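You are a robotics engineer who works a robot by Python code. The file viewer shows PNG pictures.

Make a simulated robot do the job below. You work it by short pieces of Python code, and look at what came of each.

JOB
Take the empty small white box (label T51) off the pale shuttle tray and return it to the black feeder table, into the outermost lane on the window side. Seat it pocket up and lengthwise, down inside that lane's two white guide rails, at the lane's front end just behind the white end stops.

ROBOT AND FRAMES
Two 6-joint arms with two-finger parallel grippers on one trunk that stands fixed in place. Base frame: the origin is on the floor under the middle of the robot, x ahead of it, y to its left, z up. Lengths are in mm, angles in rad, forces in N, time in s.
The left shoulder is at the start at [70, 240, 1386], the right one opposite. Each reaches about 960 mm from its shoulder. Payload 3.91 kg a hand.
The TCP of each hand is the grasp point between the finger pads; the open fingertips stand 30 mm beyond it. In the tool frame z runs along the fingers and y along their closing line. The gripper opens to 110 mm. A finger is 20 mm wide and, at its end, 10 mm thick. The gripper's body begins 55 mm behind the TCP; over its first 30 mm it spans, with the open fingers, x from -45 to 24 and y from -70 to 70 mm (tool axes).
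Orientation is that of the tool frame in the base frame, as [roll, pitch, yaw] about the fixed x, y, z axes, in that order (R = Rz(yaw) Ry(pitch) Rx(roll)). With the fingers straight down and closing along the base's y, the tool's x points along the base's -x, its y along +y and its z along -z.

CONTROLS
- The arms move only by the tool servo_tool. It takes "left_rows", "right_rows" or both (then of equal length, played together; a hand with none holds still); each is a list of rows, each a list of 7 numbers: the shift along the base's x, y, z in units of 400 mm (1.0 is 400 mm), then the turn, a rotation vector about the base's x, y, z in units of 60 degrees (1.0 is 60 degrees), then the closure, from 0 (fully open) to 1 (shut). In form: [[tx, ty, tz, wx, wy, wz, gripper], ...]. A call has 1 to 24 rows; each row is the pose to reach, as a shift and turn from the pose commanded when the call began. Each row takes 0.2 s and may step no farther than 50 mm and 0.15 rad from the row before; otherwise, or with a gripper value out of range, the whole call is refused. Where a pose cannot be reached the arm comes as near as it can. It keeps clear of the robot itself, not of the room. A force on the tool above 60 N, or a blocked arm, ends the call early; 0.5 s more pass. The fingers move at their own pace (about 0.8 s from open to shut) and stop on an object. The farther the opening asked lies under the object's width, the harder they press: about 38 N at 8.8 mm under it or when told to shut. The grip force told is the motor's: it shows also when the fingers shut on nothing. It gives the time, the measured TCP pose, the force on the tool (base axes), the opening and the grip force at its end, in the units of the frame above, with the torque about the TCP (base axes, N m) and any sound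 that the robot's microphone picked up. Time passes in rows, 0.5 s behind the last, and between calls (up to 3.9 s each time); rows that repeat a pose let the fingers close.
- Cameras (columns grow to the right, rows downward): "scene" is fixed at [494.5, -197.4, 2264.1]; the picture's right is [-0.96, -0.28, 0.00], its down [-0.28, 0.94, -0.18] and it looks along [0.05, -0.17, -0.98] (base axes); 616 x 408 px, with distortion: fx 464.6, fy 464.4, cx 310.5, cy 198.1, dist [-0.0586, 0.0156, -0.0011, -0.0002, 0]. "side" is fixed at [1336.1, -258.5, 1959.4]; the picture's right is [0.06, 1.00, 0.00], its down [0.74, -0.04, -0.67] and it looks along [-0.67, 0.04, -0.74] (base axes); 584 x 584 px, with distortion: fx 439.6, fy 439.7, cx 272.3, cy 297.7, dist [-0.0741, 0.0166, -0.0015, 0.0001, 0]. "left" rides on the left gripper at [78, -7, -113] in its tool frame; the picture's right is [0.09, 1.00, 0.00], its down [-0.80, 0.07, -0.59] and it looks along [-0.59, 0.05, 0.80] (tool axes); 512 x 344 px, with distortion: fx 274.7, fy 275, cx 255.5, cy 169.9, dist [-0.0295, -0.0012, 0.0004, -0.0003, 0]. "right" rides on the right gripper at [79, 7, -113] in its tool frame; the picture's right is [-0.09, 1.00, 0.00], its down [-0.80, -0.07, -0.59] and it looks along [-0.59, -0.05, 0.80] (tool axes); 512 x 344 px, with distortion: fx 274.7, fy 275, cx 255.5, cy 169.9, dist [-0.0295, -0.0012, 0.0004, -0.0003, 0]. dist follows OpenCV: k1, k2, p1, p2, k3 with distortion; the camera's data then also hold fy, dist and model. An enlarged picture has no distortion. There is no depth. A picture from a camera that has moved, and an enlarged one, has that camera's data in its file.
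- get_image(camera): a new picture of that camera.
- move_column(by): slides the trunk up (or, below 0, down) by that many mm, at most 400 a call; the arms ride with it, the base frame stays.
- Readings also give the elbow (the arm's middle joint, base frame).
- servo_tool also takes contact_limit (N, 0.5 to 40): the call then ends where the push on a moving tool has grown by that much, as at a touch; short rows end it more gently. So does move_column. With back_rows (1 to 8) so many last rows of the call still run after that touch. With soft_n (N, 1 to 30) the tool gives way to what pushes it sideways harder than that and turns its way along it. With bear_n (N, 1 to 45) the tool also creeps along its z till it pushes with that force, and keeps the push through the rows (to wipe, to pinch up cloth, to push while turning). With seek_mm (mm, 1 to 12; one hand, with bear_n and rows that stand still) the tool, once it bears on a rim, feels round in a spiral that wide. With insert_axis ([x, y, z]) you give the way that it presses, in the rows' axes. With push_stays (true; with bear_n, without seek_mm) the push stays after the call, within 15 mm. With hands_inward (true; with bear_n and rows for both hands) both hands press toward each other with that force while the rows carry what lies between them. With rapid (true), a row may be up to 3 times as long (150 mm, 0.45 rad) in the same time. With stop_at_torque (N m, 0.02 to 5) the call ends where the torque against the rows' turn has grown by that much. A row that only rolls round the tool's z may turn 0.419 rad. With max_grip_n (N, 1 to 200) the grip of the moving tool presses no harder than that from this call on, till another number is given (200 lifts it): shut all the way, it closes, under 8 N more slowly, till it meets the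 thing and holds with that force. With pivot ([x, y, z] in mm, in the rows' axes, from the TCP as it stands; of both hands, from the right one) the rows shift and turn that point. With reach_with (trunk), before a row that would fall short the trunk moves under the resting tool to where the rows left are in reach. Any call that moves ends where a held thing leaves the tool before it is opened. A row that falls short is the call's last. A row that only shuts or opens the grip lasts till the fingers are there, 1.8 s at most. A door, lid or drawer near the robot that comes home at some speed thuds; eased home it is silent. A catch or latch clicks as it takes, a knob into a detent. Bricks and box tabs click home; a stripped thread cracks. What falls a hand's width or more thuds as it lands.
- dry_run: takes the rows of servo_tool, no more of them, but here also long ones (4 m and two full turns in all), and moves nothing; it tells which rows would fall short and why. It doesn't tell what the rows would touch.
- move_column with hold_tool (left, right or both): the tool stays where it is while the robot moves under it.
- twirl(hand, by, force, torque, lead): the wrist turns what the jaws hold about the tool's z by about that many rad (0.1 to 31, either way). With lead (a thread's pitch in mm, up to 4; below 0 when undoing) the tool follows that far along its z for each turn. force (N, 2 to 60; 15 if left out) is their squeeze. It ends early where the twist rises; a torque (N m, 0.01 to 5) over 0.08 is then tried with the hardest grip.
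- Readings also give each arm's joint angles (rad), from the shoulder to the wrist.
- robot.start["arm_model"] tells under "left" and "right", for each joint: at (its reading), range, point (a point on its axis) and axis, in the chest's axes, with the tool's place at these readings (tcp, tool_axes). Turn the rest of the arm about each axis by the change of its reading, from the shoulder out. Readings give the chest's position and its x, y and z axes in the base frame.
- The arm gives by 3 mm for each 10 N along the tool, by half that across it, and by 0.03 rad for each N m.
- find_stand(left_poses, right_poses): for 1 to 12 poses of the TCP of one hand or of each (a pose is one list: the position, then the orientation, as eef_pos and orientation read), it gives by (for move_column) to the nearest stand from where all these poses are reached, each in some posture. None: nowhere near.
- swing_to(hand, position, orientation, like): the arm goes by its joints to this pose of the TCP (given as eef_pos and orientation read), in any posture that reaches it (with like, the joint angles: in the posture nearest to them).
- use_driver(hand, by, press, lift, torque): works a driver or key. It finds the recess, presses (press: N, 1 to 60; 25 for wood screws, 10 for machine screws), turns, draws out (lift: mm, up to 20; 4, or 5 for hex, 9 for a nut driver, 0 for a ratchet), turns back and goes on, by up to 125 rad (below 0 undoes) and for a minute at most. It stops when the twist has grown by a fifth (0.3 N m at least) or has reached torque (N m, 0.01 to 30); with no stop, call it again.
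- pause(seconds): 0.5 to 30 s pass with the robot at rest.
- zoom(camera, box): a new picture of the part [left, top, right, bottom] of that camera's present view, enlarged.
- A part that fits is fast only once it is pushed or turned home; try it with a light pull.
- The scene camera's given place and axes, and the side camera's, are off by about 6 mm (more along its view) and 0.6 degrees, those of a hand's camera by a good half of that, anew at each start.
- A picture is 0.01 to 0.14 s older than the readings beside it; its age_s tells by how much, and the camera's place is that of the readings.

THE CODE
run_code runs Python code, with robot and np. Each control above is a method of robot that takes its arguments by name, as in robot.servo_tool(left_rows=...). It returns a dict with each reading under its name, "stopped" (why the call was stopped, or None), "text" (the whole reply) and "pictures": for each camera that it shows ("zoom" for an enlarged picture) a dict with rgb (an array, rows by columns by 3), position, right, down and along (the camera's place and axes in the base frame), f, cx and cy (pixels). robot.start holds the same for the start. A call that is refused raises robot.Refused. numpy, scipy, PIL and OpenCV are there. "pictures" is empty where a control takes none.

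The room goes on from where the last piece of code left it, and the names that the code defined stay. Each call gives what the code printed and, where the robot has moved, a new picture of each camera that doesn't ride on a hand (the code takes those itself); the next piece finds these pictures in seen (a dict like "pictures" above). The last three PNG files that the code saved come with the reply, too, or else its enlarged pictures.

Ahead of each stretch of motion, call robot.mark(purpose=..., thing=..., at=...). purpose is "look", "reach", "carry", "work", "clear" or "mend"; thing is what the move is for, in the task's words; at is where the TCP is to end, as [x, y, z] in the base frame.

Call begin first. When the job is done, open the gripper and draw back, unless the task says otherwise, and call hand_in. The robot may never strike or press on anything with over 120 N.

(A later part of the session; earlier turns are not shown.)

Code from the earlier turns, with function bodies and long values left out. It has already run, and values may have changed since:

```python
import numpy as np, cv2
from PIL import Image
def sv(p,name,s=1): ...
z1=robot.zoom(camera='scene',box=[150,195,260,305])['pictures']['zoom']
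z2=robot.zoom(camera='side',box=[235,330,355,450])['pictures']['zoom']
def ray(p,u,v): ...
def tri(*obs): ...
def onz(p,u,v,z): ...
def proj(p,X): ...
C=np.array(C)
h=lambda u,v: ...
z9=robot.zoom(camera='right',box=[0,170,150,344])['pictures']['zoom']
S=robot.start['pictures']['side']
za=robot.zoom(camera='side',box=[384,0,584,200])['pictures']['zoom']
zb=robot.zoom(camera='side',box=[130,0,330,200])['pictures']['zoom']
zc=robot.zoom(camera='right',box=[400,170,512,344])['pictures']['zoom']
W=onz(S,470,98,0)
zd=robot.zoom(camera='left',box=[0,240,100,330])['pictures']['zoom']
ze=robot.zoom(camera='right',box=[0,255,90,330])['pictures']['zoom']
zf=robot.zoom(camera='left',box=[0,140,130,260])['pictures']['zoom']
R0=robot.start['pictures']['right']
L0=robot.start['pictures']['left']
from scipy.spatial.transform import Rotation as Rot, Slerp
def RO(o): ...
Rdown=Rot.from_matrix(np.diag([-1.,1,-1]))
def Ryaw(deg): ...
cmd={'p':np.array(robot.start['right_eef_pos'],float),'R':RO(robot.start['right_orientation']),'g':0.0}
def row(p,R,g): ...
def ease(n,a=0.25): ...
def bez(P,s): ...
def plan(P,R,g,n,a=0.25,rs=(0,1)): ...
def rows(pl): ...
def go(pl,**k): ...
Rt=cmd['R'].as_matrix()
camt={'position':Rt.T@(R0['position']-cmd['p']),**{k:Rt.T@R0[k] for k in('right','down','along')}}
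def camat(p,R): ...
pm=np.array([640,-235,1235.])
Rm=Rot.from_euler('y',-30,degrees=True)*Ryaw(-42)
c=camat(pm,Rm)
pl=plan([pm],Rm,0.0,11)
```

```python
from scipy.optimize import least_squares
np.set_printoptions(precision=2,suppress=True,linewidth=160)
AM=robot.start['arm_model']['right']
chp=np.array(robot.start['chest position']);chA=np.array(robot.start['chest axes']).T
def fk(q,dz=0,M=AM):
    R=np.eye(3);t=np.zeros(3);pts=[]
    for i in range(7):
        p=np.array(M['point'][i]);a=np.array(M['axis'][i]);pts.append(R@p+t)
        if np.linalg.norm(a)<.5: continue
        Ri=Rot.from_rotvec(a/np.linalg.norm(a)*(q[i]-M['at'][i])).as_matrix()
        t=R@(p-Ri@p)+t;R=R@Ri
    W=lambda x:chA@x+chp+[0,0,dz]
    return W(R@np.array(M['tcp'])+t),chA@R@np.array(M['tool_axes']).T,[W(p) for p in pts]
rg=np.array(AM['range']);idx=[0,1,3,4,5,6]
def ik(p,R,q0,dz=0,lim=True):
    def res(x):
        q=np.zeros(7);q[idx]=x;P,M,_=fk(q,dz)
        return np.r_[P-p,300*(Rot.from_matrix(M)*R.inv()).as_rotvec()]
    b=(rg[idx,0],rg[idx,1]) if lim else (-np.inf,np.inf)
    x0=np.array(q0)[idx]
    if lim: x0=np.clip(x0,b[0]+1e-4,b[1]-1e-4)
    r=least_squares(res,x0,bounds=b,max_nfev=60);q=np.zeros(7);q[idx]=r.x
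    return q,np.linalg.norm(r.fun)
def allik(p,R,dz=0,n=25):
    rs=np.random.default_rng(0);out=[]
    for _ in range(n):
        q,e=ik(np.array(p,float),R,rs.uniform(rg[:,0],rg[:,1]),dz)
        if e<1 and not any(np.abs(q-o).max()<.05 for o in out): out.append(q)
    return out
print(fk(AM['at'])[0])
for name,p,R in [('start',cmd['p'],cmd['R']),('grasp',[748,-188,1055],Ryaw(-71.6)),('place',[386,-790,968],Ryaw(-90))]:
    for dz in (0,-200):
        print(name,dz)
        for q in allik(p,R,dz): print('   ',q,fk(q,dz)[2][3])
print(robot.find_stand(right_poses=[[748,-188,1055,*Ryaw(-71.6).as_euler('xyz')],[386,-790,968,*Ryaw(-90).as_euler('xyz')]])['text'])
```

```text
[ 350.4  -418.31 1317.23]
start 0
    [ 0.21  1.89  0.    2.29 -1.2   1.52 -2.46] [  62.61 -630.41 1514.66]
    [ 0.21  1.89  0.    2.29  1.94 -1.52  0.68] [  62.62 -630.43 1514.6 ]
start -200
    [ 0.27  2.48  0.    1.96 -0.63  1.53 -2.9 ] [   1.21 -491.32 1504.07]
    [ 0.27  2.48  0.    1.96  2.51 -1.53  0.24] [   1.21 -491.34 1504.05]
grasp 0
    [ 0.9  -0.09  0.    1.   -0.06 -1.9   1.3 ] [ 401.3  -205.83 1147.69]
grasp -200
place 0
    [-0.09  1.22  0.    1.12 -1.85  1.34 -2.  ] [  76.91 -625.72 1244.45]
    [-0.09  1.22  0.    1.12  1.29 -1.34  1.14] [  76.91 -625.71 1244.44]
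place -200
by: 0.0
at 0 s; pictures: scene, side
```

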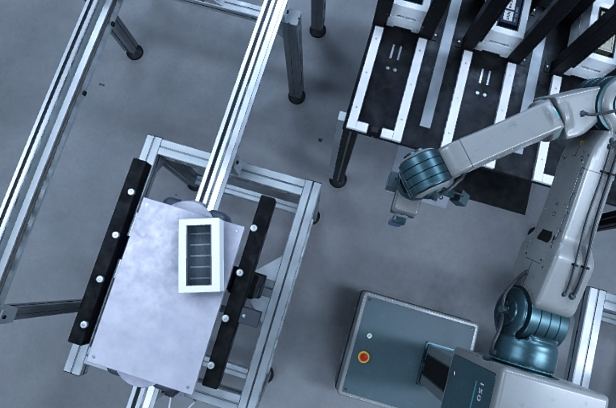

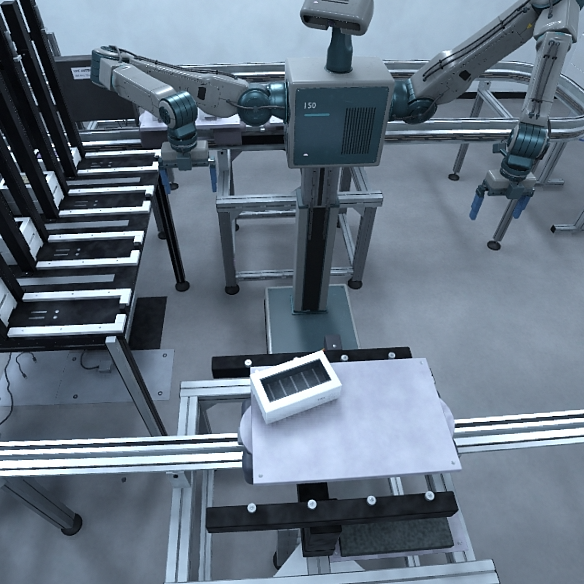

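```python
print('roller',tri((z1,490,121),(z2,66,153)))
q0=np.array(AM['at']);qg=np.array([.9,-.09,0,1,-.06,-1.9,1.3])
for z in (1050,1080,1110,1140):
    print(z,ik(np.array([746,-188,z]),Ryaw(-71.6),qg,lim=False))
ppre=np.array([746,-188,1135.]);Rpre=Rot.from_euler('y',-7,degrees=True)*Ryaw(-71.6)
qp,e=ik(ppre,Rpre,qg);print(qp,e)
for s in np.linspace(0,1,11):
    q=q0+(qp-q0)*s;P,M,pts=fk(q);c=camat(P,Rot.from_matrix(M))
    u=(ppre-cmd['p']);u/=np.linalg.norm(u)
    print(round(s,1),P.round(),'off',round(np.linalg.norm(np.cross(P-cmd['p'],u))),'z',M[:,2],'view',ray(c,256,100)[1],'elbow',pts[3].round())
print('carry')
q=qg
for s in np.linspace(0,1,9):
    p=bez([[746,-188,1090],[700,-480,1100],[387,-790,1090],[387,-795,1010]],s)
    q,e=ik(p,Ryaw(-71.6-18.4*s),q,lim=False);print(p.round(),q,fk(q)[2][3].round())
```

```text
roller (array([ 686.92, -288.95,  984.17]), [3.9, 3.9])
1050 (array([ 0.89, -0.09,  0.  ,  1.  , -0.06, -1.89,  1.3 ]), np.float64(5.501727421994579e-13))
1080 (array([ 0.92, -0.09,  0.  ,  1.04, -0.06, -1.96,  1.3 ]), np.float64(7.931584869437731e-13))
1110 (array([ 0.95, -0.09,  0.  ,  1.06, -0.06, -2.01,  1.3 ]), np.float64(2.945243559262288e-13))
1140 (array([ 0.98, -0.09,  0.  ,  1.08, -0.06, -2.07,  1.3 ]), np.float64(3.2397368130512556e-12))
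[ 0.92 -0.09  0.    1.2  -0.07 -1.99  1.29] 3.4120056828766983e-13
0.0 [ 350. -418. 1317.] off 2 z [ 0.  0. -1.] view [ 0.38 -0.03 -0.92] elbow [  62. -635. 1501.]
0.1 [ 430. -365. 1346.] off 63 z [ 0.3   0.48 -0.82] view [ 0.6   0.25 -0.76] elbow [  77. -649. 1426.]
0.2 [ 502. -348. 1415.] off 154 z [ 0.54  0.75 -0.37] view [ 0.74  0.44 -0.5 ] elbow [ 104. -648. 1352.]
0.3 [ 562. -382. 1491.] off 247 z [0.69 0.71 0.15] view [ 0.82  0.55 -0.18] elbow [ 139. -632. 1284.]
0.4 [ 612. -455. 1532.] off 321 z [0.76 0.38 0.53] view [0.85 0.5  0.18] elbow [ 182. -601. 1225.]
0.5 [ 660. -537. 1516.] off 367 z [ 0.78 -0.08  0.63] view [0.84 0.27 0.47] elbow [ 229. -556. 1178.]
0.6 [ 711. -586. 1442.] off 381 z [ 0.78 -0.47  0.41] view [ 0.83 -0.11  0.55] elbow [ 276. -500. 1144.]
0.7 [ 759. -571. 1334.] off 356 z [ 0.77 -0.64 -0.02] view [ 0.81 -0.48  0.33] elbow [ 321. -433. 1126.]
0.8 [ 790. -485. 1227.] off 282 z [ 0.68 -0.55 -0.49] view [ 0.75 -0.65 -0.12] elbow [ 359. -360. 1122.]
0.9 [ 788. -345. 1155.] off 157 z [ 0.47 -0.28 -0.84] view [ 0.56 -0.57 -0.6 ] elbow [ 388. -282. 1132.]
1.0 [ 746. -188. 1135.] off 0 z [ 0.12 -0.   -0.99] view [ 0.2  -0.37 -0.91] elbow [ 405. -202. 1154.]
carry
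[ 746. -188. 1090.] [ 0.93 -0.09  0.    1.05 -0.06 -1.97  1.3 ] [ 408. -205. 1157.]
[ 717. -298. 1093.] [ 0.85  0.1   0.    1.2   0.08 -2.05  1.25] [ 390. -282. 1133.]
[ 670. -405. 1093.] [ 0.76  0.32  0.    1.33  0.27 -2.1   1.24] [ 351. -371. 1119.]
[ 612. -507. 1090.] [ 0.64  0.58  0.    1.41  0.52 -2.07  1.27] [ 291. -464. 1123.]
[ 549. -599. 1084.] [ 0.48  0.84  0.    1.43  0.79 -1.95  1.29] [ 214. -545. 1153.]
[ 488. -678. 1073.] [ 0.27  1.08  0.    1.39  1.04 -1.76  1.29] [ 140. -603. 1206.]
[ 437. -739. 1058.] [ 0.03  1.28  0.    1.31  1.28 -1.53  1.25] [  93. -633. 1269.]
[ 401. -779. 1037.] [-0.16  1.38  0.    1.23  1.44 -1.36  1.19] [  76. -643. 1306.]
[ 387. -795. 1010.] [-0.15  1.33  0.    1.16  1.41 -1.34  1.16] [  74. -639. 1287.]
at 0 s; pictures: none, as the robot has not moved
```

```python
def Rg(yaw,tilt): return Ryaw(yaw)*Rot.from_euler('y',-tilt,degrees=True)
print(Rg(-90,10).as_matrix())
for tilt in (0,10):
  print('tilt',tilt)
  q=qg
  for s in np.linspace(0,1,9):
    p=bez([[746,-188,1085],[730,-480,1085],[580,-740,1060],[387,-800,1010]],s)
    q,e=ik(p,Rg(-71.6-18.4*s,tilt),q,lim=False);print(p.round(),q,fk(q)[2][3].round())
# in-between pose of the reach: shortest tool path
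def pathcost(qm,show=False):
    Ps=[];Zs=[]
    for a,b in((q0,qm),(qm,qp)):
        for s in np.linspace(0,1,7):
            P,M,pts=fk(a+(b-a)*s);Ps.append(P);Zs.append(M)
            if show:
                c=camat(P,Rot.from_matrix(M));print(P.round(),'z',M[:,2],'view',ray(c,256,100)[1],'elbow',pts[3].round())
    Ps=np.array(Ps);L=np.linalg.norm(np.diff(Ps,axis=0),axis=1).sum()
    A=sum(np.arccos(np.clip((np.trace(a.T@b)-1)/2,-1,1)) for a,b in zip(Zs,Zs[1:]))
    if show: print(L,A)
    return L+120*A+5*np.clip(1130-Ps[:,2],0,None).sum()
from scipy.optimize import minimize
def full(x): q=np.zeros(7);q[idx]=x;return q
best=None
for x0 in ([.3,1.2,2.2,-.6,0,-1.],[.3,.3,2.2,0,0,.5],[.58,.88,1.75,-.63,-.2,-.58]):
    r=minimize(lambda x:pathcost(full(x)),x0,bounds=rg[idx],method='L-BFGS-B',options={'maxiter':40})
    print(r.x,r.fun)
    if best is None or r.fun<best.fun: best=r
qm=full(best.x);pathcost(qm,True)
```

```text
[[-0.    1.    0.  ]
 [ 0.98  0.   -0.17]
 [-0.17 -0.   -0.98]]
tilt 0
[ 746. -188. 1085.] [ 0.92 -0.09  0.    1.04 -0.06 -1.97  1.3 ] [ 406. -205. 1155.]
[ 734. -296. 1084.] [ 0.89  0.09  0.    1.11  0.06 -2.    1.24] [ 398. -279. 1144.]
[ 710. -398. 1080.] [ 0.85  0.28  0.    1.14  0.2  -2.    1.2 ] [ 377. -352. 1139.]
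[ 676. -494. 1074.] [ 0.79  0.45  0.    1.15  0.34 -1.97  1.17] [ 345. -421. 1142.]
[ 633. -581. 1066.] [ 0.72  0.63  0.    1.14  0.49 -1.92  1.14] [ 303. -481. 1150.]
[ 581. -657. 1056.] [ 0.62  0.79  0.    1.12  0.64 -1.85  1.12] [ 253. -532. 1163.]
[ 522. -720. 1043.] [ 0.48  0.95  0.    1.1   0.82 -1.75  1.11] [ 197. -574. 1183.]
[ 457. -768. 1028.] [ 0.26  1.11  0.    1.11  1.05 -1.6   1.12] [ 134. -608. 1215.]
[ 387. -800. 1010.] [-0.13  1.32  0.    1.14  1.39 -1.35  1.15] [  76. -638. 1282.]
tilt 10
[ 746. -188. 1085.] [ 0.89 -0.14  0.    1.08 -0.28 -1.93  1.25] [ 398. -183. 1148.]
[ 734. -296. 1084.] [ 0.86  0.04  0.    1.16 -0.15 -1.96  1.2 ] [ 392. -257. 1133.]
[ 710. -398. 1080.] [ 0.81  0.23  0.    1.21 -0.   -1.97  1.17] [ 373. -333. 1126.]
[ 676. -494. 1074.] [ 0.75  0.41  0.    1.23  0.15 -1.94  1.15] [ 340. -406. 1126.]
[ 633. -581. 1066.] [ 0.67  0.6   0.    1.24  0.32 -1.89  1.15] [ 296. -471. 1134.]
[ 581. -657. 1056.] [ 0.56  0.77  0.    1.23  0.5  -1.81  1.16] [ 243. -527. 1149.]
[ 522. -720. 1043.] [ 0.41  0.95  0.    1.23  0.7  -1.7   1.18] [ 182. -573. 1174.]
[ 457. -768. 1028.] [ 0.16  1.13  0.    1.24  0.94 -1.53  1.23] [ 117. -612. 1217.]
[ 387. -800. 1010.] [-0.28  1.4   0.    1.27  1.31 -1.2   1.32] [  68. -644. 1313.]
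[ 0.3  -0.4   1.97 -1.77 -0.45 -0.29] 1561.4124458944002
[ 0.3  -0.4   1.97 -1.77 -0.45 -0.29] 1561.409603043156
[ 0.3  -0.4   1.97 -1.77 -0.45 -0.29] 1561.410405984776
[ 350. -418. 1317.] z [ 0.  0. -1.] view [ 0.38 -0.03 -0.92] elbow [  62. -635. 1501.]
[ 437. -348. 1290.] z [ 0.31  0.49 -0.81] view [ 0.63  0.28 -0.73] elbow [  98. -649. 1353.]
[ 510. -288. 1308.] z [ 0.54  0.77 -0.34] view [ 0.77  0.47 -0.43] elbow [ 136. -606. 1212.]
[ 565. -259. 1343.] z [0.66 0.72 0.2 ] view [ 0.84  0.54 -0.09] elbow [ 169. -512. 1096.]
[ 601. -257. 1364.] z [0.72 0.37 0.59] view [0.86 0.45 0.24] elbow [ 194. -381. 1021.]
[ 621. -257. 1355.] z [ 0.73 -0.12  0.68] view [0.86 0.18 0.48] elbow [ 204. -230.  999.]
[ 623. -234. 1323.] z [ 0.7  -0.56  0.45] view [ 0.82 -0.2   0.53] elbow [ 198.  -80. 1031.]
[ 623. -234. 1323.] z [ 0.7  -0.56  0.45] view [ 0.82 -0.2   0.53] elbow [ 198.  -80. 1031.]
[ 670. -252. 1284.] z [ 0.72 -0.66  0.22] view [ 0.8  -0.38  0.47] elbow [ 237. -100. 1039.]
[ 716. -257. 1236.] z [ 0.74 -0.67 -0.08] view [ 0.79 -0.54  0.28] elbow [ 275. -120. 1053.]
[ 750. -248. 1188.] z [ 0.7  -0.59 -0.4 ] view [ 0.77 -0.64 -0.02] elbow [ 312. -140. 1071.]
[ 767. -230. 1150.] z [ 0.59 -0.43 -0.69] view [ 0.68 -0.63 -0.37] elbow [ 346. -160. 1094.]
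[ 765. -207. 1130.] z [ 0.39 -0.22 -0.9 ] view [ 0.49 -0.53 -0.69] elbow [ 377. -181. 1122.]
[ 746. -188. 1135.] z [ 0.12 -0.   -0.99] view [ 0.2  -0.37 -0.91] elbow [ 405. -202. 1154.]
678.497956588582 7.3575970424602435
at 0 s; pictures: none, as the robot has not moved
```

```python
qg=np.array([.9,-.09,0,1,-.06,-1.9,1.3-np.pi])
ppre=np.array([742,-190,1140.]);Rpre=Rot.from_euler('y',-9,degrees=True)*Rg(108.4,-8)
print(Rpre.as_matrix())
qp,e=ik(ppre,Rpre,qg);print(qp,e)
best=None
for x0 in ([.3,1.2,2.2,-.6,0,-2.],[.3,.3,2.2,0,0,-2.],[.3,1.8,2.2,-.6,0,-2.8]):
    r=minimize(lambda x:pathcost(full(x)),x0,bounds=rg[idx],method='L-BFGS-B',options={'maxiter':40})
    print(r.x,r.fun)
    if best is None or r.fun<best.fun: best=r
qm=full(best.x);pathcost(qm,True)
print('no flip, tilted')
for yaw,t in((-71.6,-22),(-71.6,-30),(108.4,25)):
    R=Rg(yaw,t);print(yaw,t,R.as_matrix()[:,2])
    for q in allik([746,-188,1052],R): print('   ',q)
```

```text
[[ 0.29 -0.94  0.2 ]
 [-0.94 -0.32 -0.13]
 [ 0.19 -0.15 -0.97]]
[ 0.88 -0.14  0.    1.28 -0.26 -1.96 -1.9 ] 3.254761289238736e-13
[ 0.19 -0.4   1.95 -1.67 -0.32 -2.27] 1282.6255210554746
[ 0.19 -0.4   1.95 -1.66 -0.32 -2.26] 1282.621390207315
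[ 0.19 -0.4   1.95 -1.66 -0.32 -2.27] 1282.6298832183684
[ 350. -418. 1317.] z [ 0.  0. -1.] view [ 0.38 -0.03 -0.92] elbow [  62. -635. 1501.]
[ 432. -348. 1283.] z [ 0.27  0.49 -0.83] view [ 0.62  0.39 -0.68] elbow [  97. -649. 1353.]
[ 501. -287. 1288.] z [ 0.49  0.78 -0.39] view [ 0.78  0.57 -0.26] elbow [ 130. -606. 1209.]
[ 557. -254. 1309.] z [0.64 0.76 0.13] view [0.88 0.46 0.14] elbow [ 154. -512. 1091.]
[ 599. -245. 1317.] z [0.74 0.44 0.5 ] view [0.92 0.13 0.36] elbow [ 168. -381. 1013.]
[ 624. -238. 1299.] z [ 0.8  -0.02  0.59] view [ 0.92 -0.25  0.3 ] elbow [ 170. -230.  989.]
[ 631. -209. 1261.] z [ 0.81 -0.44  0.38] view [ 0.86 -0.51  0.01] elbow [ 161.  -80. 1020.]
[ 631. -209. 1261.] z [ 0.81 -0.44  0.38] view [ 0.86 -0.51  0.01] elbow [ 161.  -80. 1020.]
[ 671. -232. 1235.] z [ 0.8  -0.57  0.19] view [ 0.84 -0.51 -0.19] elbow [ 204.  -97. 1026.]
[ 708. -243. 1201.] z [ 0.78 -0.62 -0.08] view [ 0.79 -0.45 -0.42] elbow [ 246. -114. 1039.]
[ 738. -240. 1167.] z [ 0.72 -0.58 -0.36] view [ 0.7  -0.32 -0.64] elbow [ 287. -131. 1057.]
[ 754. -227. 1141.] z [ 0.61 -0.47 -0.63] view [ 0.55 -0.14 -0.82] elbow [ 326. -148. 1080.]
[ 755. -208. 1130.] z [ 0.43 -0.31 -0.85] view [ 0.35  0.06 -0.94] elbow [ 362. -165. 1109.]
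[ 742. -190. 1140.] z [ 0.2  -0.13 -0.97] view [ 0.1   0.24 -0.96] elbow [ 394. -182. 1142.]
627.295973626166 5.461045124881799
no flip, tilted
-71.6 -22 [-0.12  0.36 -0.93]
    [ 0.95  0.02  0.    0.86 -2.74  1.91 -1.8 ]
    [ 0.95  0.02  0.    0.86  0.4  -1.91  1.35]
-71.6 -30 [-0.16  0.47 -0.87]
    [ 0.97  0.05  0.    0.78 -2.59  1.91 -1.8 ]
    [ 0.97  0.05  0.    0.78  0.55 -1.91  1.34]
108.4 25 [-0.13  0.4  -0.91]
    [ 0.96  0.03  0.    0.83 -2.69  1.91  1.35]
    [ 0.96  0.03  0.    0.83  0.46 -1.91 -1.8 ]
at 0 s; pictures: none, as the robot has not moved
```

```python
def cost2(x):
    q=full(x)
    return pathcost(q)+250*(np.linalg.norm(q-q0)+np.linalg.norm(qp-q))+60*(np.abs(q-q0).sum()+np.abs(qp-q).sum())+2*max(0,1100-fk(q)[2][3][2])
for q6 in(0.4,-0.4):
    b=rg[idx].copy();b[4]=[q6,q6];b[1]=[0.1,2]
    r=minimize(cost2,[.4,.8,2,-.7,q6,-2.2],bounds=b,method='L-BFGS-B',options={'maxiter':40})
    print(r.x,r.fun);pathcost(full(r.x),True)
print('carry')
q=qg
for s in np.linspace(0,1,9):
    p=bez([[746,-188,1088],[740,-480,1088],[590,-740,1060],[387,-800,1010]],s)
    q,e=ik(p,Rg(108.4-18.4*s,-8),q,lim=False);print(p.round(),q,fk(q)[2][3].round())
```

```text
[ 0.23  0.75  1.77 -0.93  0.4  -2.29] 3138.0260766050465
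[ 350. -418. 1317.] z [ 0.  0. -1.] view [ 0.38 -0.03 -0.92] elbow [  62. -635. 1501.]
[ 403. -385. 1305.] z [ 0.15  0.34 -0.93] view [ 0.51  0.25 -0.82] elbow [  79. -649. 1430.]
[ 457. -361. 1306.] z [ 0.29  0.62 -0.73] view [ 0.63  0.45 -0.64] elbow [  97. -649. 1357.]
[ 509. -350. 1313.] z [ 0.43  0.78 -0.45] view [ 0.74  0.54 -0.41] elbow [ 114. -636. 1285.]
[ 560. -354. 1315.] z [ 0.57  0.81 -0.15] view [ 0.83  0.52 -0.19] elbow [ 130. -610. 1217.]
[ 607. -370. 1303.] z [0.7  0.71 0.11] view [ 0.91  0.41 -0.03] elbow [ 144. -571. 1155.]
[ 650. -390. 1271.] z [0.81 0.51 0.28] view [0.97 0.25 0.04] elbow [ 156. -521. 1100.]
[ 650. -390. 1271.] z [0.81 0.51 0.28] view [0.97 0.25 0.04] elbow [ 156. -521. 1100.]
[ 705. -448. 1291.] z [0.9  0.07 0.42] view [ 0.99 -0.09  0.08] elbow [ 200. -474. 1075.]
[ 744. -487. 1268.] z [ 0.9  -0.33  0.3 ] view [ 0.94 -0.33 -0.09] elbow [ 246. -421. 1063.]
[ 772. -482. 1215.] z [ 0.83 -0.56 -0.04] view [ 0.83 -0.4  -0.39] elbow [ 292. -364. 1064.]
[ 786. -421. 1160.] z [ 0.7  -0.56 -0.44] view [ 0.67 -0.26 -0.69] elbow [ 334. -305. 1079.]
[ 779. -315. 1130.] z [ 0.5  -0.37 -0.78] view [ 0.43 -0.01 -0.9 ] elbow [ 369. -243. 1106.]
[ 742. -190. 1140.] z [ 0.2  -0.13 -0.97] view [ 0.1   0.24 -0.96] elbow [ 394. -182. 1142.]
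862.9363806173615 5.293687878792404
[ 0.26  0.74  1.96 -0.57 -0.4  -2.21] 3252.145388936243
[ 350. -418. 1317.] z [ 0.  0. -1.] view [ 0.38 -0.03 -0.92] elbow [  62. -635. 1501.]
[ 407. -354. 1315.] z [ 0.2   0.46 -0.87] view [ 0.56  0.35 -0.75] elbow [  79. -649. 1429.]
[ 463. -313. 1348.] z [ 0.39  0.76 -0.52] view [ 0.71  0.56 -0.43] elbow [  97. -649. 1355.]
[ 516. -310. 1392.] z [ 0.56  0.83 -0.08] view [ 0.83  0.55 -0.09] elbow [ 116. -635. 1283.]
[ 565. -347. 1420.] z [0.71 0.64 0.3 ] view [0.92 0.35 0.16] elbow [ 134. -608. 1215.]
[ 609. -406. 1409.] z [0.83 0.28 0.49] view [0.98 0.06 0.21] elbow [ 150. -568. 1152.]
[ 643. -461. 1349.] z [ 0.9  -0.12  0.42] view [ 0.98 -0.21  0.05] elbow [ 165. -517. 1098.]
[ 643. -461. 1349.] z [ 0.9  -0.12  0.42] view [ 0.98 -0.21  0.05] elbow [ 165. -517. 1098.]
[ 680. -505. 1308.] z [ 0.87 -0.42  0.25] view [ 0.91 -0.38 -0.14] elbow [ 208. -470. 1075.]
[ 712. -512. 1250.] z [ 0.81 -0.58 -0.03] view [ 0.82 -0.42 -0.38] elbow [ 252. -417. 1064.]
[ 739. -476. 1192.] z [ 0.72 -0.6  -0.35] view [ 0.71 -0.33 -0.62] elbow [ 296. -361. 1066.]
[ 757. -402. 1149.] z [ 0.6  -0.49 -0.64] view [ 0.55 -0.15 -0.82] elbow [ 337. -303. 1081.]
[ 759. -302. 1130.] z [ 0.42 -0.31 -0.85] view [ 0.35  0.06 -0.93] elbow [ 370. -242. 1107.]
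[ 742. -190. 1140.] z [ 0.2  -0.13 -0.97] view [ 0.1   0.24 -0.96] elbow [ 394. -182. 1142.]
974.8422582212546 5.363004815331806
carry
[ 746. -188. 1088.] [ 0.9  -0.13  0.    1.08 -0.23 -1.94 -1.88] [ 401. -187. 1150.]
[ 737. -296. 1087.] [ 0.87  0.05  0.    1.14 -0.11 -1.97 -1.93] [ 396. -262. 1139.]
[ 716. -398. 1083.] [ 0.84  0.23  0.    1.17  0.03 -1.97 -1.97] [ 378. -336. 1134.]
[ 683. -494. 1077.] [ 0.78  0.42  0.    1.19  0.18 -1.94 -1.99] [ 348. -406. 1134.]
[ 640. -581. 1068.] [ 0.71  0.59  0.    1.19  0.34 -1.89 -2.  ] [ 306. -469. 1141.]
[ 588. -657. 1057.] [ 0.6   0.76  0.    1.18  0.51 -1.82 -2.01] [ 253. -524. 1153.]
[ 528. -720. 1043.] [ 0.44  0.93  0.    1.18  0.7  -1.71 -1.99] [ 192. -570. 1174.]
[ 460. -768. 1028.] [ 0.2   1.12  0.    1.2   0.95 -1.55 -1.94] [ 124. -609. 1214.]
[ 387. -800. 1010.] [-0.25  1.38  0.    1.25  1.33 -1.23 -1.86] [  69. -643. 1306.]
at 0 s; pictures: none, as the robot has not moved
```

```python
qm=np.array([.28,.45,0,1.82,-1.15,.28,-2.28])
pathcost(qm,True)
def dev(a,b):
    Ps=np.array([fk(a+(b-a)*s)[0] for s in np.linspace(0,1,21)]);u=Ps[-1]-Ps[0];u/=np.linalg.norm(u)
    return np.linalg.norm(np.cross(Ps-Ps[0],u),axis=1).max(),Ps[:,2].min()
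print(dev(q0,qm),dev(qm,qp))
assert dev(q0,qm)[0]<170 and dev(qm,qp)[0]<170 and dev(qm,qp)[1]>1115
P,M,_=fk(qm)
def show(r): print('\n'.join(l for l in r['text'].split('\n') if not l.startswith('left')))
robot.mark(purpose='reach',thing='small white box T51',at=[746,-188,1055])
r=robot.swing_to(hand='right',position=[float(x) for x in P],orientation=[float(x) for x in Rot.from_matrix(M).as_euler('xyz')],like=[float(x) for x in qm]);show(r)
H1=robot.get_image(camera='right')['pictures']['right'];sv(H1,'h1.png',2)
```

```text
[ 350. -418. 1317.] z [ 0.  0. -1.] view [ 0.38 -0.03 -0.92] elbow [  62. -635. 1501.]
[ 411. -378. 1300.] z [ 0.18  0.37 -0.91] view [ 0.54  0.28 -0.79] elbow [  84. -650. 1410.]
[ 469. -344. 1301.] z [ 0.35  0.66 -0.67] view [ 0.68  0.49 -0.55] elbow [ 107. -643. 1318.]
[ 525. -324. 1310.] z [ 0.49  0.81 -0.33] view [ 0.78  0.56 -0.27] elbow [ 131. -615. 1230.]
[ 577. -317. 1316.] z [0.61 0.79 0.01] view [ 0.87  0.5  -0.02] elbow [ 154. -566. 1151.]
[ 625. -319. 1307.] z [0.72 0.63 0.29] view [0.93 0.34 0.14] elbow [ 174. -500. 1086.]
[ 667. -317. 1279.] z [0.81 0.38 0.44] view [0.97 0.14 0.19] elbow [ 190. -419. 1037.]
[ 667. -317. 1279.] z [0.81 0.38 0.44] view [0.97 0.14 0.19] elbow [ 190. -419. 1037.]
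[ 716. -376. 1294.] z [ 0.87 -0.04  0.49] view [ 0.98 -0.16  0.14] elbow [ 230. -382. 1036.]
[ 754. -416. 1269.] z [ 0.87 -0.39  0.29] view [ 0.93 -0.36 -0.09] elbow [ 270. -343. 1043.]
[ 780. -415. 1220.] z [ 0.82 -0.57 -0.06] view [ 0.83 -0.38 -0.4 ] elbow [ 307. -303. 1058.]
[ 790. -369. 1169.] z [ 0.7  -0.54 -0.46] view [ 0.67 -0.24 -0.7 ] elbow [ 341. -263. 1080.]
[ 778. -287. 1137.] z [ 0.5  -0.36 -0.79] view [ 0.43  0.   -0.9 ] elbow [ 371. -223. 1108.]
[ 742. -190. 1140.] z [ 0.2  -0.13 -0.97] view [ 0.1   0.24 -0.96] elbow [ 394. -182. 1142.]
809.816800949439 5.360709166366642
(np.float64(40.55615471578006), np.float64(1279.2900803644557)) (np.float64(160.75565802529923), np.float64(1133.8888528012287))
Traceback (most recent call last):
  File "code13", line 12, in <module>
    r=robot.swing_to(hand='right',position=[float(x) for x in P],orientation=[float(x) for x in Rot.from_matrix(M).as_euler('xyz')],like=[float(x) for x in qm]);show(r)
Refused: it found no way there; nothing moved
at 0 s; pictures: scene, side
```

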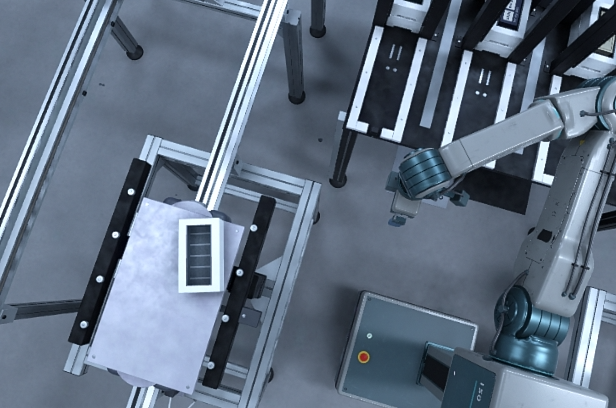

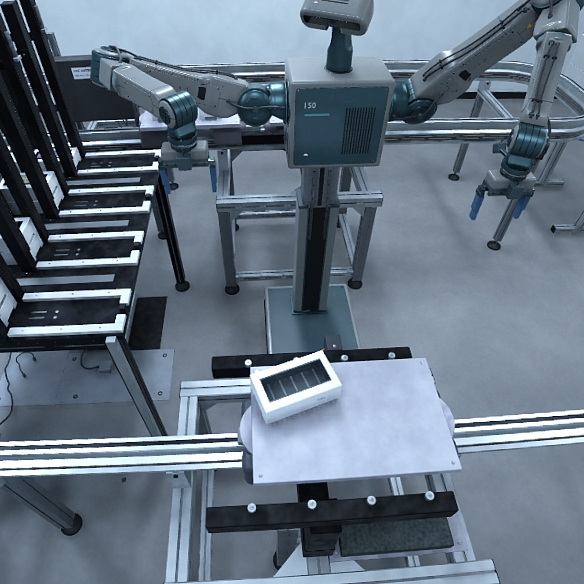

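```python
def jpath(qs,ns):
    out=[]
    for a,b,n in zip(qs,qs[1:],ns):
        for s in np.arange(1,n+1)/n:
            P,M,_=fk(a+(b-a)*s);out.append((P,Rot.from_matrix(M),0.0))
    return out
print(robot.dry_run(right_rows=rows(jpath([q0,qm],[20])))['text'])
print(robot.dry_run(right_rows=rows(jpath([q0,qm,qp],[12,12])))['text'])
print(robot.dry_run(right_rows=rows([(ppre,Rpre,0)]))['text'])
P,M,_=fk(qm)
print(robot.find_stand(right_poses=[[*P,*Rot.from_matrix(M).as_euler('xyz')]])['text'])
print(robot.find_stand(right_poses=[[*ppre,*Rpre.as_euler('xyz')]])['text'])
print(Rot.from_matrix(M).as_euler('xyz'),allik(P,Rot.from_matrix(M)))
```

```text
every row is in reach
right hand would fall short: row 15 (row 15: joint 6 at its end (1 is at the shoulder); short by 31.0 mm and 5.952 rad; another posture of the arm reaches the last pose; with reach_with the robot looks for a place from which the rows are in reach)
right hand would fall short: row 1 (row 1: joint 2, 6 at its end (1 is at the shoulder); short by 380.0 mm and 1.501 rad; another posture of the arm reaches the last pose; with reach_with the robot looks for a place from which the rows are in reach)
by: 0.0
by: 0.0
[ 1.02 -0.56  2.32] [array([ 0.28,  0.45,  0.  ,  1.82,  1.99, -0.28,  0.86]), array([ 0.28,  0.45,  0.  ,  1.82, -1.15,  0.28, -2.28])]
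at 0 s; pictures: scene, side
```

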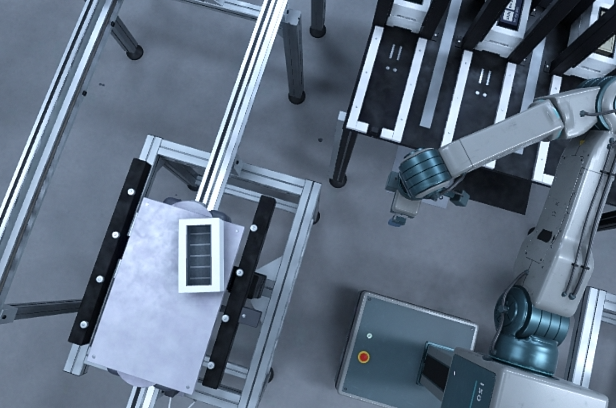

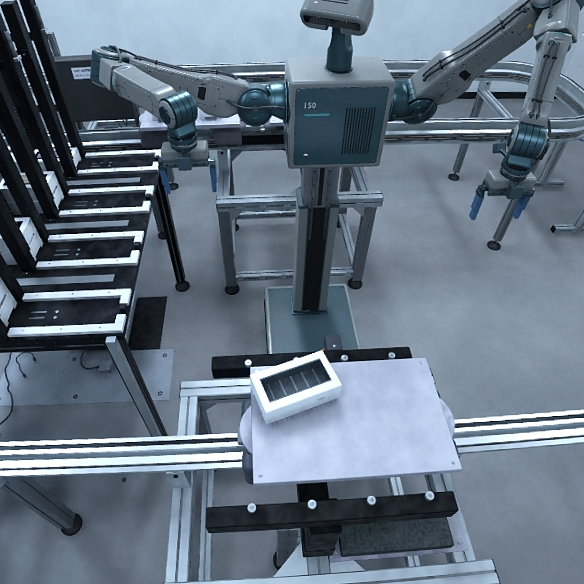

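```python
from scipy.special import comb
def fkv(Q):
    n=len(Q);R=np.tile(np.eye(3),(n,1,1));t=np.zeros((n,3));E=None
    for i in range(7):
        p=np.array(AM['point'][i]);a=np.array(AM['axis'][i])
        if i==3: E=R@p+t
        if i==2: continue
        Ri=Rot.from_rotvec(np.outer(Q[:,i]-AM['at'][i],a/np.linalg.norm(a))).as_matrix()
        t=np.einsum('nij,nj->ni',R,p-Ri@p)+t;R=R@Ri
    return (R@np.array(AM['tcp'])+t)@chA.T+chp,chA@R@np.array(AM['tool_axes']).T,E@chA.T+chp
D=5
def bq(x,s):
    cp=np.vstack([q0,[full(v) for v in x.reshape(-1,6)],qp]);s=np.asarray(s)[:,None];k=np.arange(D+1)
    return (comb(D,k)*s**k*(1-s)**(D-k))@cp
ss=np.linspace(0,1,41)
def resid(x):
    Q=bq(x,ss);P,M,E=fkv(Q);Rr=Rot.from_matrix(M);w=(Rr[1:]*Rr[:-1].inv()).as_rotvec()
    return np.r_[np.diff(P,axis=0).ravel(),200*w.ravel(),110*np.diff(Q,axis=0).ravel(),np.clip(1138-P[:,2],0,None),.3*np.clip(1060-E[:,2],0,None)]
x0=np.array([(q0+(qp-q0)*k/D)[idx] for k in range(1,D)]).ravel()
sol=least_squares(resid,x0,bounds=(np.tile(rg[idx,0]+.04,D-1),np.tile(rg[idx,1]-.04,D-1)))
Q=bq(sol.x,ss);P,M,E=fkv(Q);Rr=Rot.from_matrix(M)
print(np.linalg.norm(np.diff(P,axis=0),axis=1).sum(),(Rr[1:]*Rr[:-1].inv()).magnitude().sum())
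for i in range(0,41,2): print(ss[i].round(2),Q[i],P[i].round(),'view',ray(camat(P[i],Rr[i]),256,100)[1],E[i].round())
def rows(pl):
    out=[];prev=np.zeros(3)
    for w in pl:
        r=np.array(row(*w));v=r[3:6];n=np.linalg.norm(v)
        if n>1e-6:
            alt=v*(n-6)/n
            if np.linalg.norm(alt-prev)<np.linalg.norm(v-prev): r[3:6]=alt
        prev=r[3:6].copy();out.append([float(x) for x in r])
    return out
Pd,Md,_=fkv(bq(sol.x,np.arange(1,25)/24))
print(robot.dry_run(right_rows=rows([(p,Rot.from_matrix(m),0) for p,m in zip(Pd,Md)]))['text'])
```

```text
538.70834412115 4.895756016303088
0.0 [ 0.24  1.85  0.    2.3  -1.21  1.57 -2.45] [ 350. -418. 1317.] view [ 0.38 -0.03 -0.92] [  62. -635. 1501.]
0.05 [ 0.17  1.83  0.    2.18 -1.07  1.44 -2.41] [ 380. -409. 1311.] view [ 0.37  0.13 -0.92] [  71. -637. 1493.]
0.1 [ 0.08  1.81  0.    2.1  -0.94  1.29 -2.38] [ 409. -400. 1300.] view [ 0.37  0.26 -0.89] [  81. -639. 1486.]
0.15 [-0.01  1.79  0.    2.04 -0.82  1.14 -2.35] [ 435. -389. 1286.] view [ 0.4   0.36 -0.84] [  90. -641. 1475.]
0.2 [-0.09  1.75  0.    2.01 -0.69  0.98 -2.34] [ 459. -377. 1272.] view [ 0.45  0.45 -0.77] [  96. -644. 1458.]
0.25 [-0.16  1.7   0.    2.   -0.56  0.81 -2.34] [ 480. -367. 1260.] view [ 0.52  0.52 -0.68] [  97. -647. 1434.]
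0.3 [-0.21  1.62  0.    2.01 -0.42  0.64 -2.35] [ 499. -360. 1252.] view [ 0.6   0.54 -0.58] [  93. -650. 1403.]
0.35 [-0.24  1.53  0.    2.03 -0.28  0.47 -2.37] [ 516. -360. 1247.] view [ 0.7   0.53 -0.49] [  84. -650. 1364.]
0.4 [-0.24  1.41  0.    2.06 -0.14  0.29 -2.4 ] [ 531. -365. 1242.] view [ 0.78  0.47 -0.41] [  72. -645. 1318.]
0.45 [-0.22  1.27  0.    2.09 -0.02  0.11 -2.43] [ 545. -373. 1237.] view [ 0.85  0.38 -0.36] [  62. -633. 1265.]
0.5 [-0.18  1.13  0.    2.12  0.09 -0.08 -2.46] [ 557. -381. 1230.] view [ 0.89  0.29 -0.34] [  58. -611. 1209.]
0.55 [-0.11  0.97  0.    2.14  0.17 -0.29 -2.49] [ 570. -384. 1221.] view [ 0.91  0.21 -0.36] [  63. -578. 1153.]
0.6 [-0.03  0.8   0.    2.15  0.21 -0.5  -2.51] [ 585. -380. 1212.] view [ 0.9   0.16 -0.41] [  82. -536. 1101.]
0.65 [ 0.07  0.64  0.    2.14  0.23 -0.72 -2.51] [ 604. -371. 1203.] view [ 0.87  0.13 -0.48] [ 113. -485. 1060.]
0.7 [ 0.19  0.48  0.    2.12  0.21 -0.94 -2.5 ] [ 625. -357. 1195.] view [ 0.82  0.12 -0.56] [ 156. -430. 1032.]
0.75 [ 0.3   0.33  0.    2.06  0.15 -1.17 -2.47] [ 648. -338. 1187.] view [ 0.75  0.13 -0.65] [ 204. -374. 1022.]
0.8 [ 0.42  0.2   0.    1.98  0.06 -1.39 -2.41] [ 671. -316. 1178.] view [ 0.65  0.15 -0.74] [ 252. -320. 1028.]
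0.85 [ 0.54  0.08  0.    1.86 -0.04 -1.6  -2.32] [ 691. -289. 1170.] view [ 0.52  0.18 -0.83] [ 297. -273. 1047.]
0.9 [ 0.66 -0.02  0.    1.71 -0.14 -1.77 -2.21] [ 708. -258. 1162.] view [ 0.38  0.21 -0.9 ] [ 336. -234. 1075.]
0.95 [ 0.77 -0.09  0.    1.51 -0.23 -1.9  -2.07] [ 724. -225. 1154.] view [ 0.23  0.23 -0.95] [ 368. -204. 1108.]
1.0 [ 0.88 -0.14  0.    1.28 -0.26 -1.96 -1.9 ] [ 742. -190. 1140.] view [ 0.1   0.24 -0.96] [ 394. -182. 1142.]
right hand would fall short: row 7, 8, 9, 10, 12 (row 7: the arm can't take that pose from this posture; short by 11.0 mm and 0.157 rad; another posture of the arm reaches the last pose; with reach_with the robot looks for a place from which the rows are in reach)
at 0 s; pictures: scene, side
```

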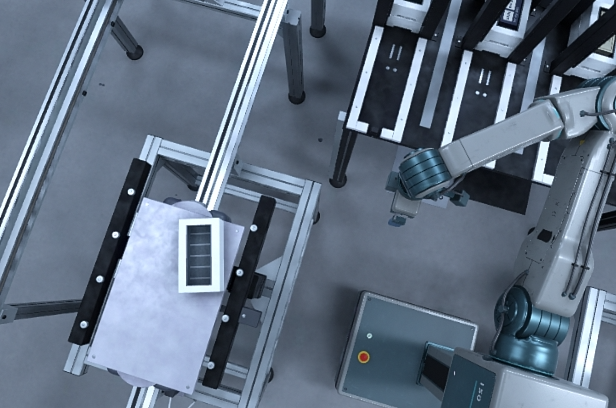

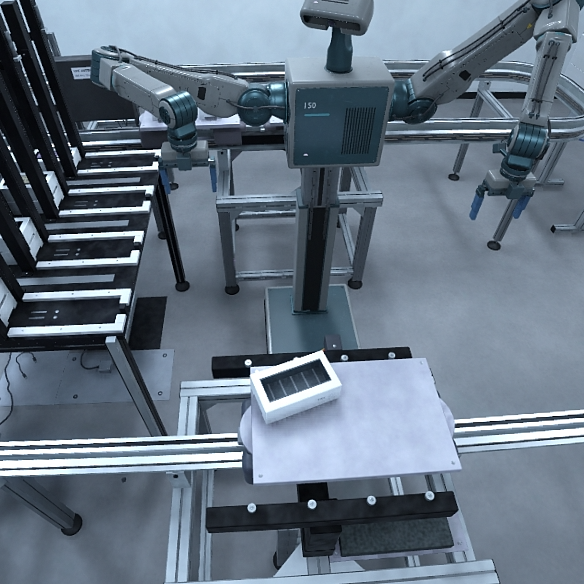

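```python
qm=np.array([-0.04,0.9,0,2.16,0.12,-0.33,-2.48])
pathcost(qm,True);print(dev(q0,qm))
assert dev(q0,qm)[0]<150
P,M,_=fk(qm)
robot.mark(purpose='reach',thing='small white box T51',at=[746,-188,1055])
r=robot.swing_to(hand='right',position=[float(x) for x in P],orientation=[float(x) for x in Rot.from_matrix(M).as_euler('xyz')],like=[float(x) for x in qm]);show(r)
cmd.update(p=P,R=Rot.from_matrix(M))
H1=robot.get_image(camera='right')['pictures']['right'];sv(H1,'h1.png',2)
```

```text
[ 350. -418. 1317.] z [ 0.  0. -1.] view [ 0.38 -0.03 -0.92] elbow [  62. -635. 1501.]
[ 378. -335. 1304.] z [ 0.07  0.5  -0.86] view [ 0.44  0.42 -0.79] elbow [  79. -648. 1439.]
[ 411. -278. 1328.] z [ 0.17  0.85 -0.51] view [ 0.53  0.69 -0.49] elbow [  91. -650. 1374.]
[ 455. -265. 1362.] z [ 0.35  0.93 -0.09] view [ 0.66  0.73 -0.18] elbow [  97. -643. 1309.]
[ 506. -292. 1371.] z [0.59 0.78 0.22] view [ 0.82  0.57 -0.01] elbow [  96. -625. 1245.]
[ 552. -339. 1335.] z [0.82 0.49 0.28] view [ 0.94  0.35 -0.06] elbow [  90. -598. 1185.]
[ 578. -375. 1250.] z [0.97 0.23 0.09] view [ 0.94  0.2  -0.29] elbow [  79. -562. 1131.]
[ 578. -375. 1250.] z [0.97 0.23 0.09] view [ 0.94  0.2  -0.29] elbow [  79. -562. 1131.]
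[ 633. -438. 1217.] z [ 1.   -0.08 -0.03] view [ 0.92 -0.01 -0.4 ] elbow [ 123. -513. 1084.]
[ 675. -467. 1174.] z [ 0.93 -0.29 -0.23] view [ 0.83 -0.11 -0.55] elbow [ 180. -456. 1055.]
[ 710. -450. 1131.] z [ 0.8  -0.37 -0.47] view [ 0.69 -0.09 -0.72] elbow [ 242. -392. 1046.]
[ 737. -391. 1105.] z [ 0.63 -0.33 -0.7 ] view [ 0.53  0.01 -0.85] elbow [ 303. -324. 1059.]
[ 750. -299. 1106.] z [ 0.43 -0.23 -0.87] view [ 0.33  0.14 -0.93] elbow [ 356. -253. 1093.]
[ 742. -190. 1140.] z [ 0.2  -0.13 -0.97] view [ 0.1   0.24 -0.96] elbow [ 394. -182. 1142.]
936.839656788824 5.226143064290712
(np.float64(153.48764167183236), np.float64(1249.7395241691793))
Traceback (most recent call last):
  File "code16", line 4, in <module>
    assert dev(q0,qm)[0]<150
           ^^^^^^^^^^^^^^^^^
AssertionError
at 0 s; pictures: none, as the robot has not moved
```

```python
P,M,_=fk(qm)
robot.mark(purpose='reach',thing='small white box T51',at=[746,-188,1055])
r=robot.swing_to(hand='right',position=[float(x) for x in P],orientation=[float(x) for x in Rot.from_matrix(M).as_euler('xyz')],like=[float(x) for x in qm]);show(r)
cmd.update(p=P,R=Rot.from_matrix(M))
H1=robot.get_image(camera='right')['pictures']['right'];sv(H1,'h1.png',2)
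```

```text
time: 6.9
right_eef_pos: [577.4, -376.7, 1250.2]
right_orientation: [0.977, -1.408, 2.387]
right_ft_force: [0.6, 0.3, -0.3]
right_torque: [-0.03, 0.0, 0.02]
right_opening: 110.1
right_grip_force: 0.1
right_joint angles: [-0.829, 2.215, 0.0, 2.171, 2.213, 1.243, 2.602]
right_elbow: [260.9, -567.8, 1536.8]
trunk travel left (down, up): [-881.0, 59.0]
chest position: [3.3, 0.1, 1386.2]
chest axes: [[1.0, 0.0, -0.0024], [0.0, 1.0, 0.0004], [0.0024, -0.0004, 1.0]]
at 7 s; pictures: scene, side, h1.png
```

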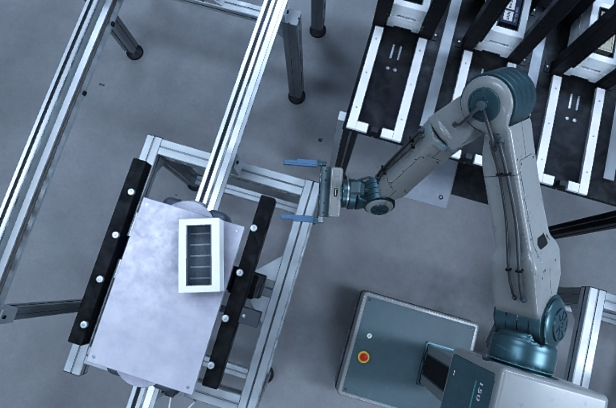

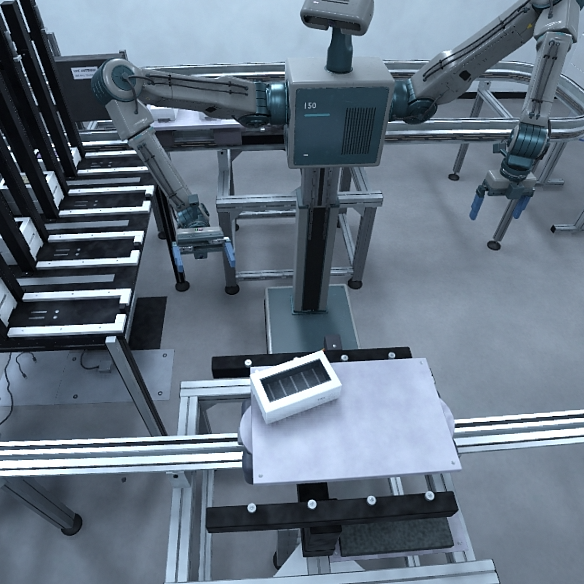

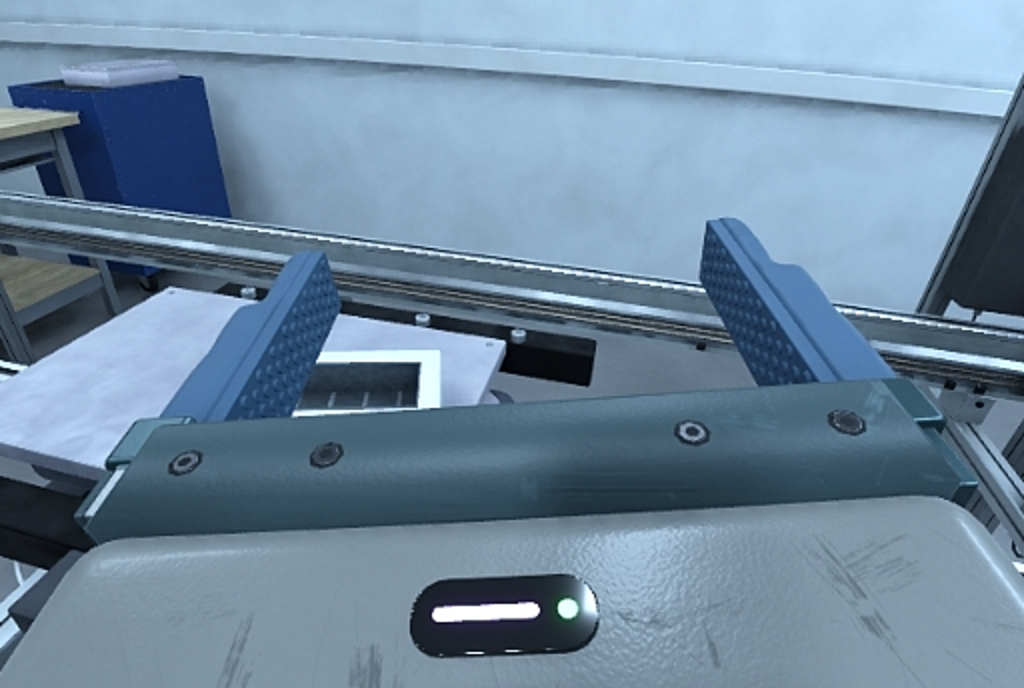

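```python
za=robot.zoom(camera='right',box=[0,0,200,134])['pictures']['zoom']; sv(za,'za.png',2)
zb=robot.zoom(camera='right',box=[160,0,360,134])['pictures']['zoom']; sv(zb,'zb.png',2)
zc=robot.zoom(camera='right',box=[312,0,512,134])['pictures']['zoom']; sv(zc,'zc.png',2)
print(H1['position'])
print(onz(H1,90,137,0),onz(H1,75,143,0))
for uv in[(0,0),(256,0),(500,0),(256,25),(256,36),(0,10),(500,45)]:
    o,d=ray(H1,*uv);print(uv,d,o+d*(3000-o[0])/d[0])
```

```text
[ 460.6 -399.1 1318.9]
[2725.19 1910.41    0.  ] [2554.49 1950.14    0.  ]
(0, 0) [ 0.61  0.79 -0.01] [3000.   2868.47 1279.82]
(256, 0) [0.97 0.22 0.01] [3000.    181.11 1355.89]
(500, 0) [ 0.91 -0.42  0.05] [ 3000.   -1581.51  1465.68]
(256, 25) [ 0.97  0.22 -0.06] [3000.    171.69 1172.85]
(256, 36) [ 0.97  0.22 -0.09] [3000.    167.31 1087.95]
(0, 10) [ 0.61  0.79 -0.03] [3000.   2914.07 1187.44]
(500, 45) [ 0.89 -0.46 -0.05] [ 3000.   -1704.26  1179.86]
at 7 s; pictures: za.png, zb.png, zc.png
```

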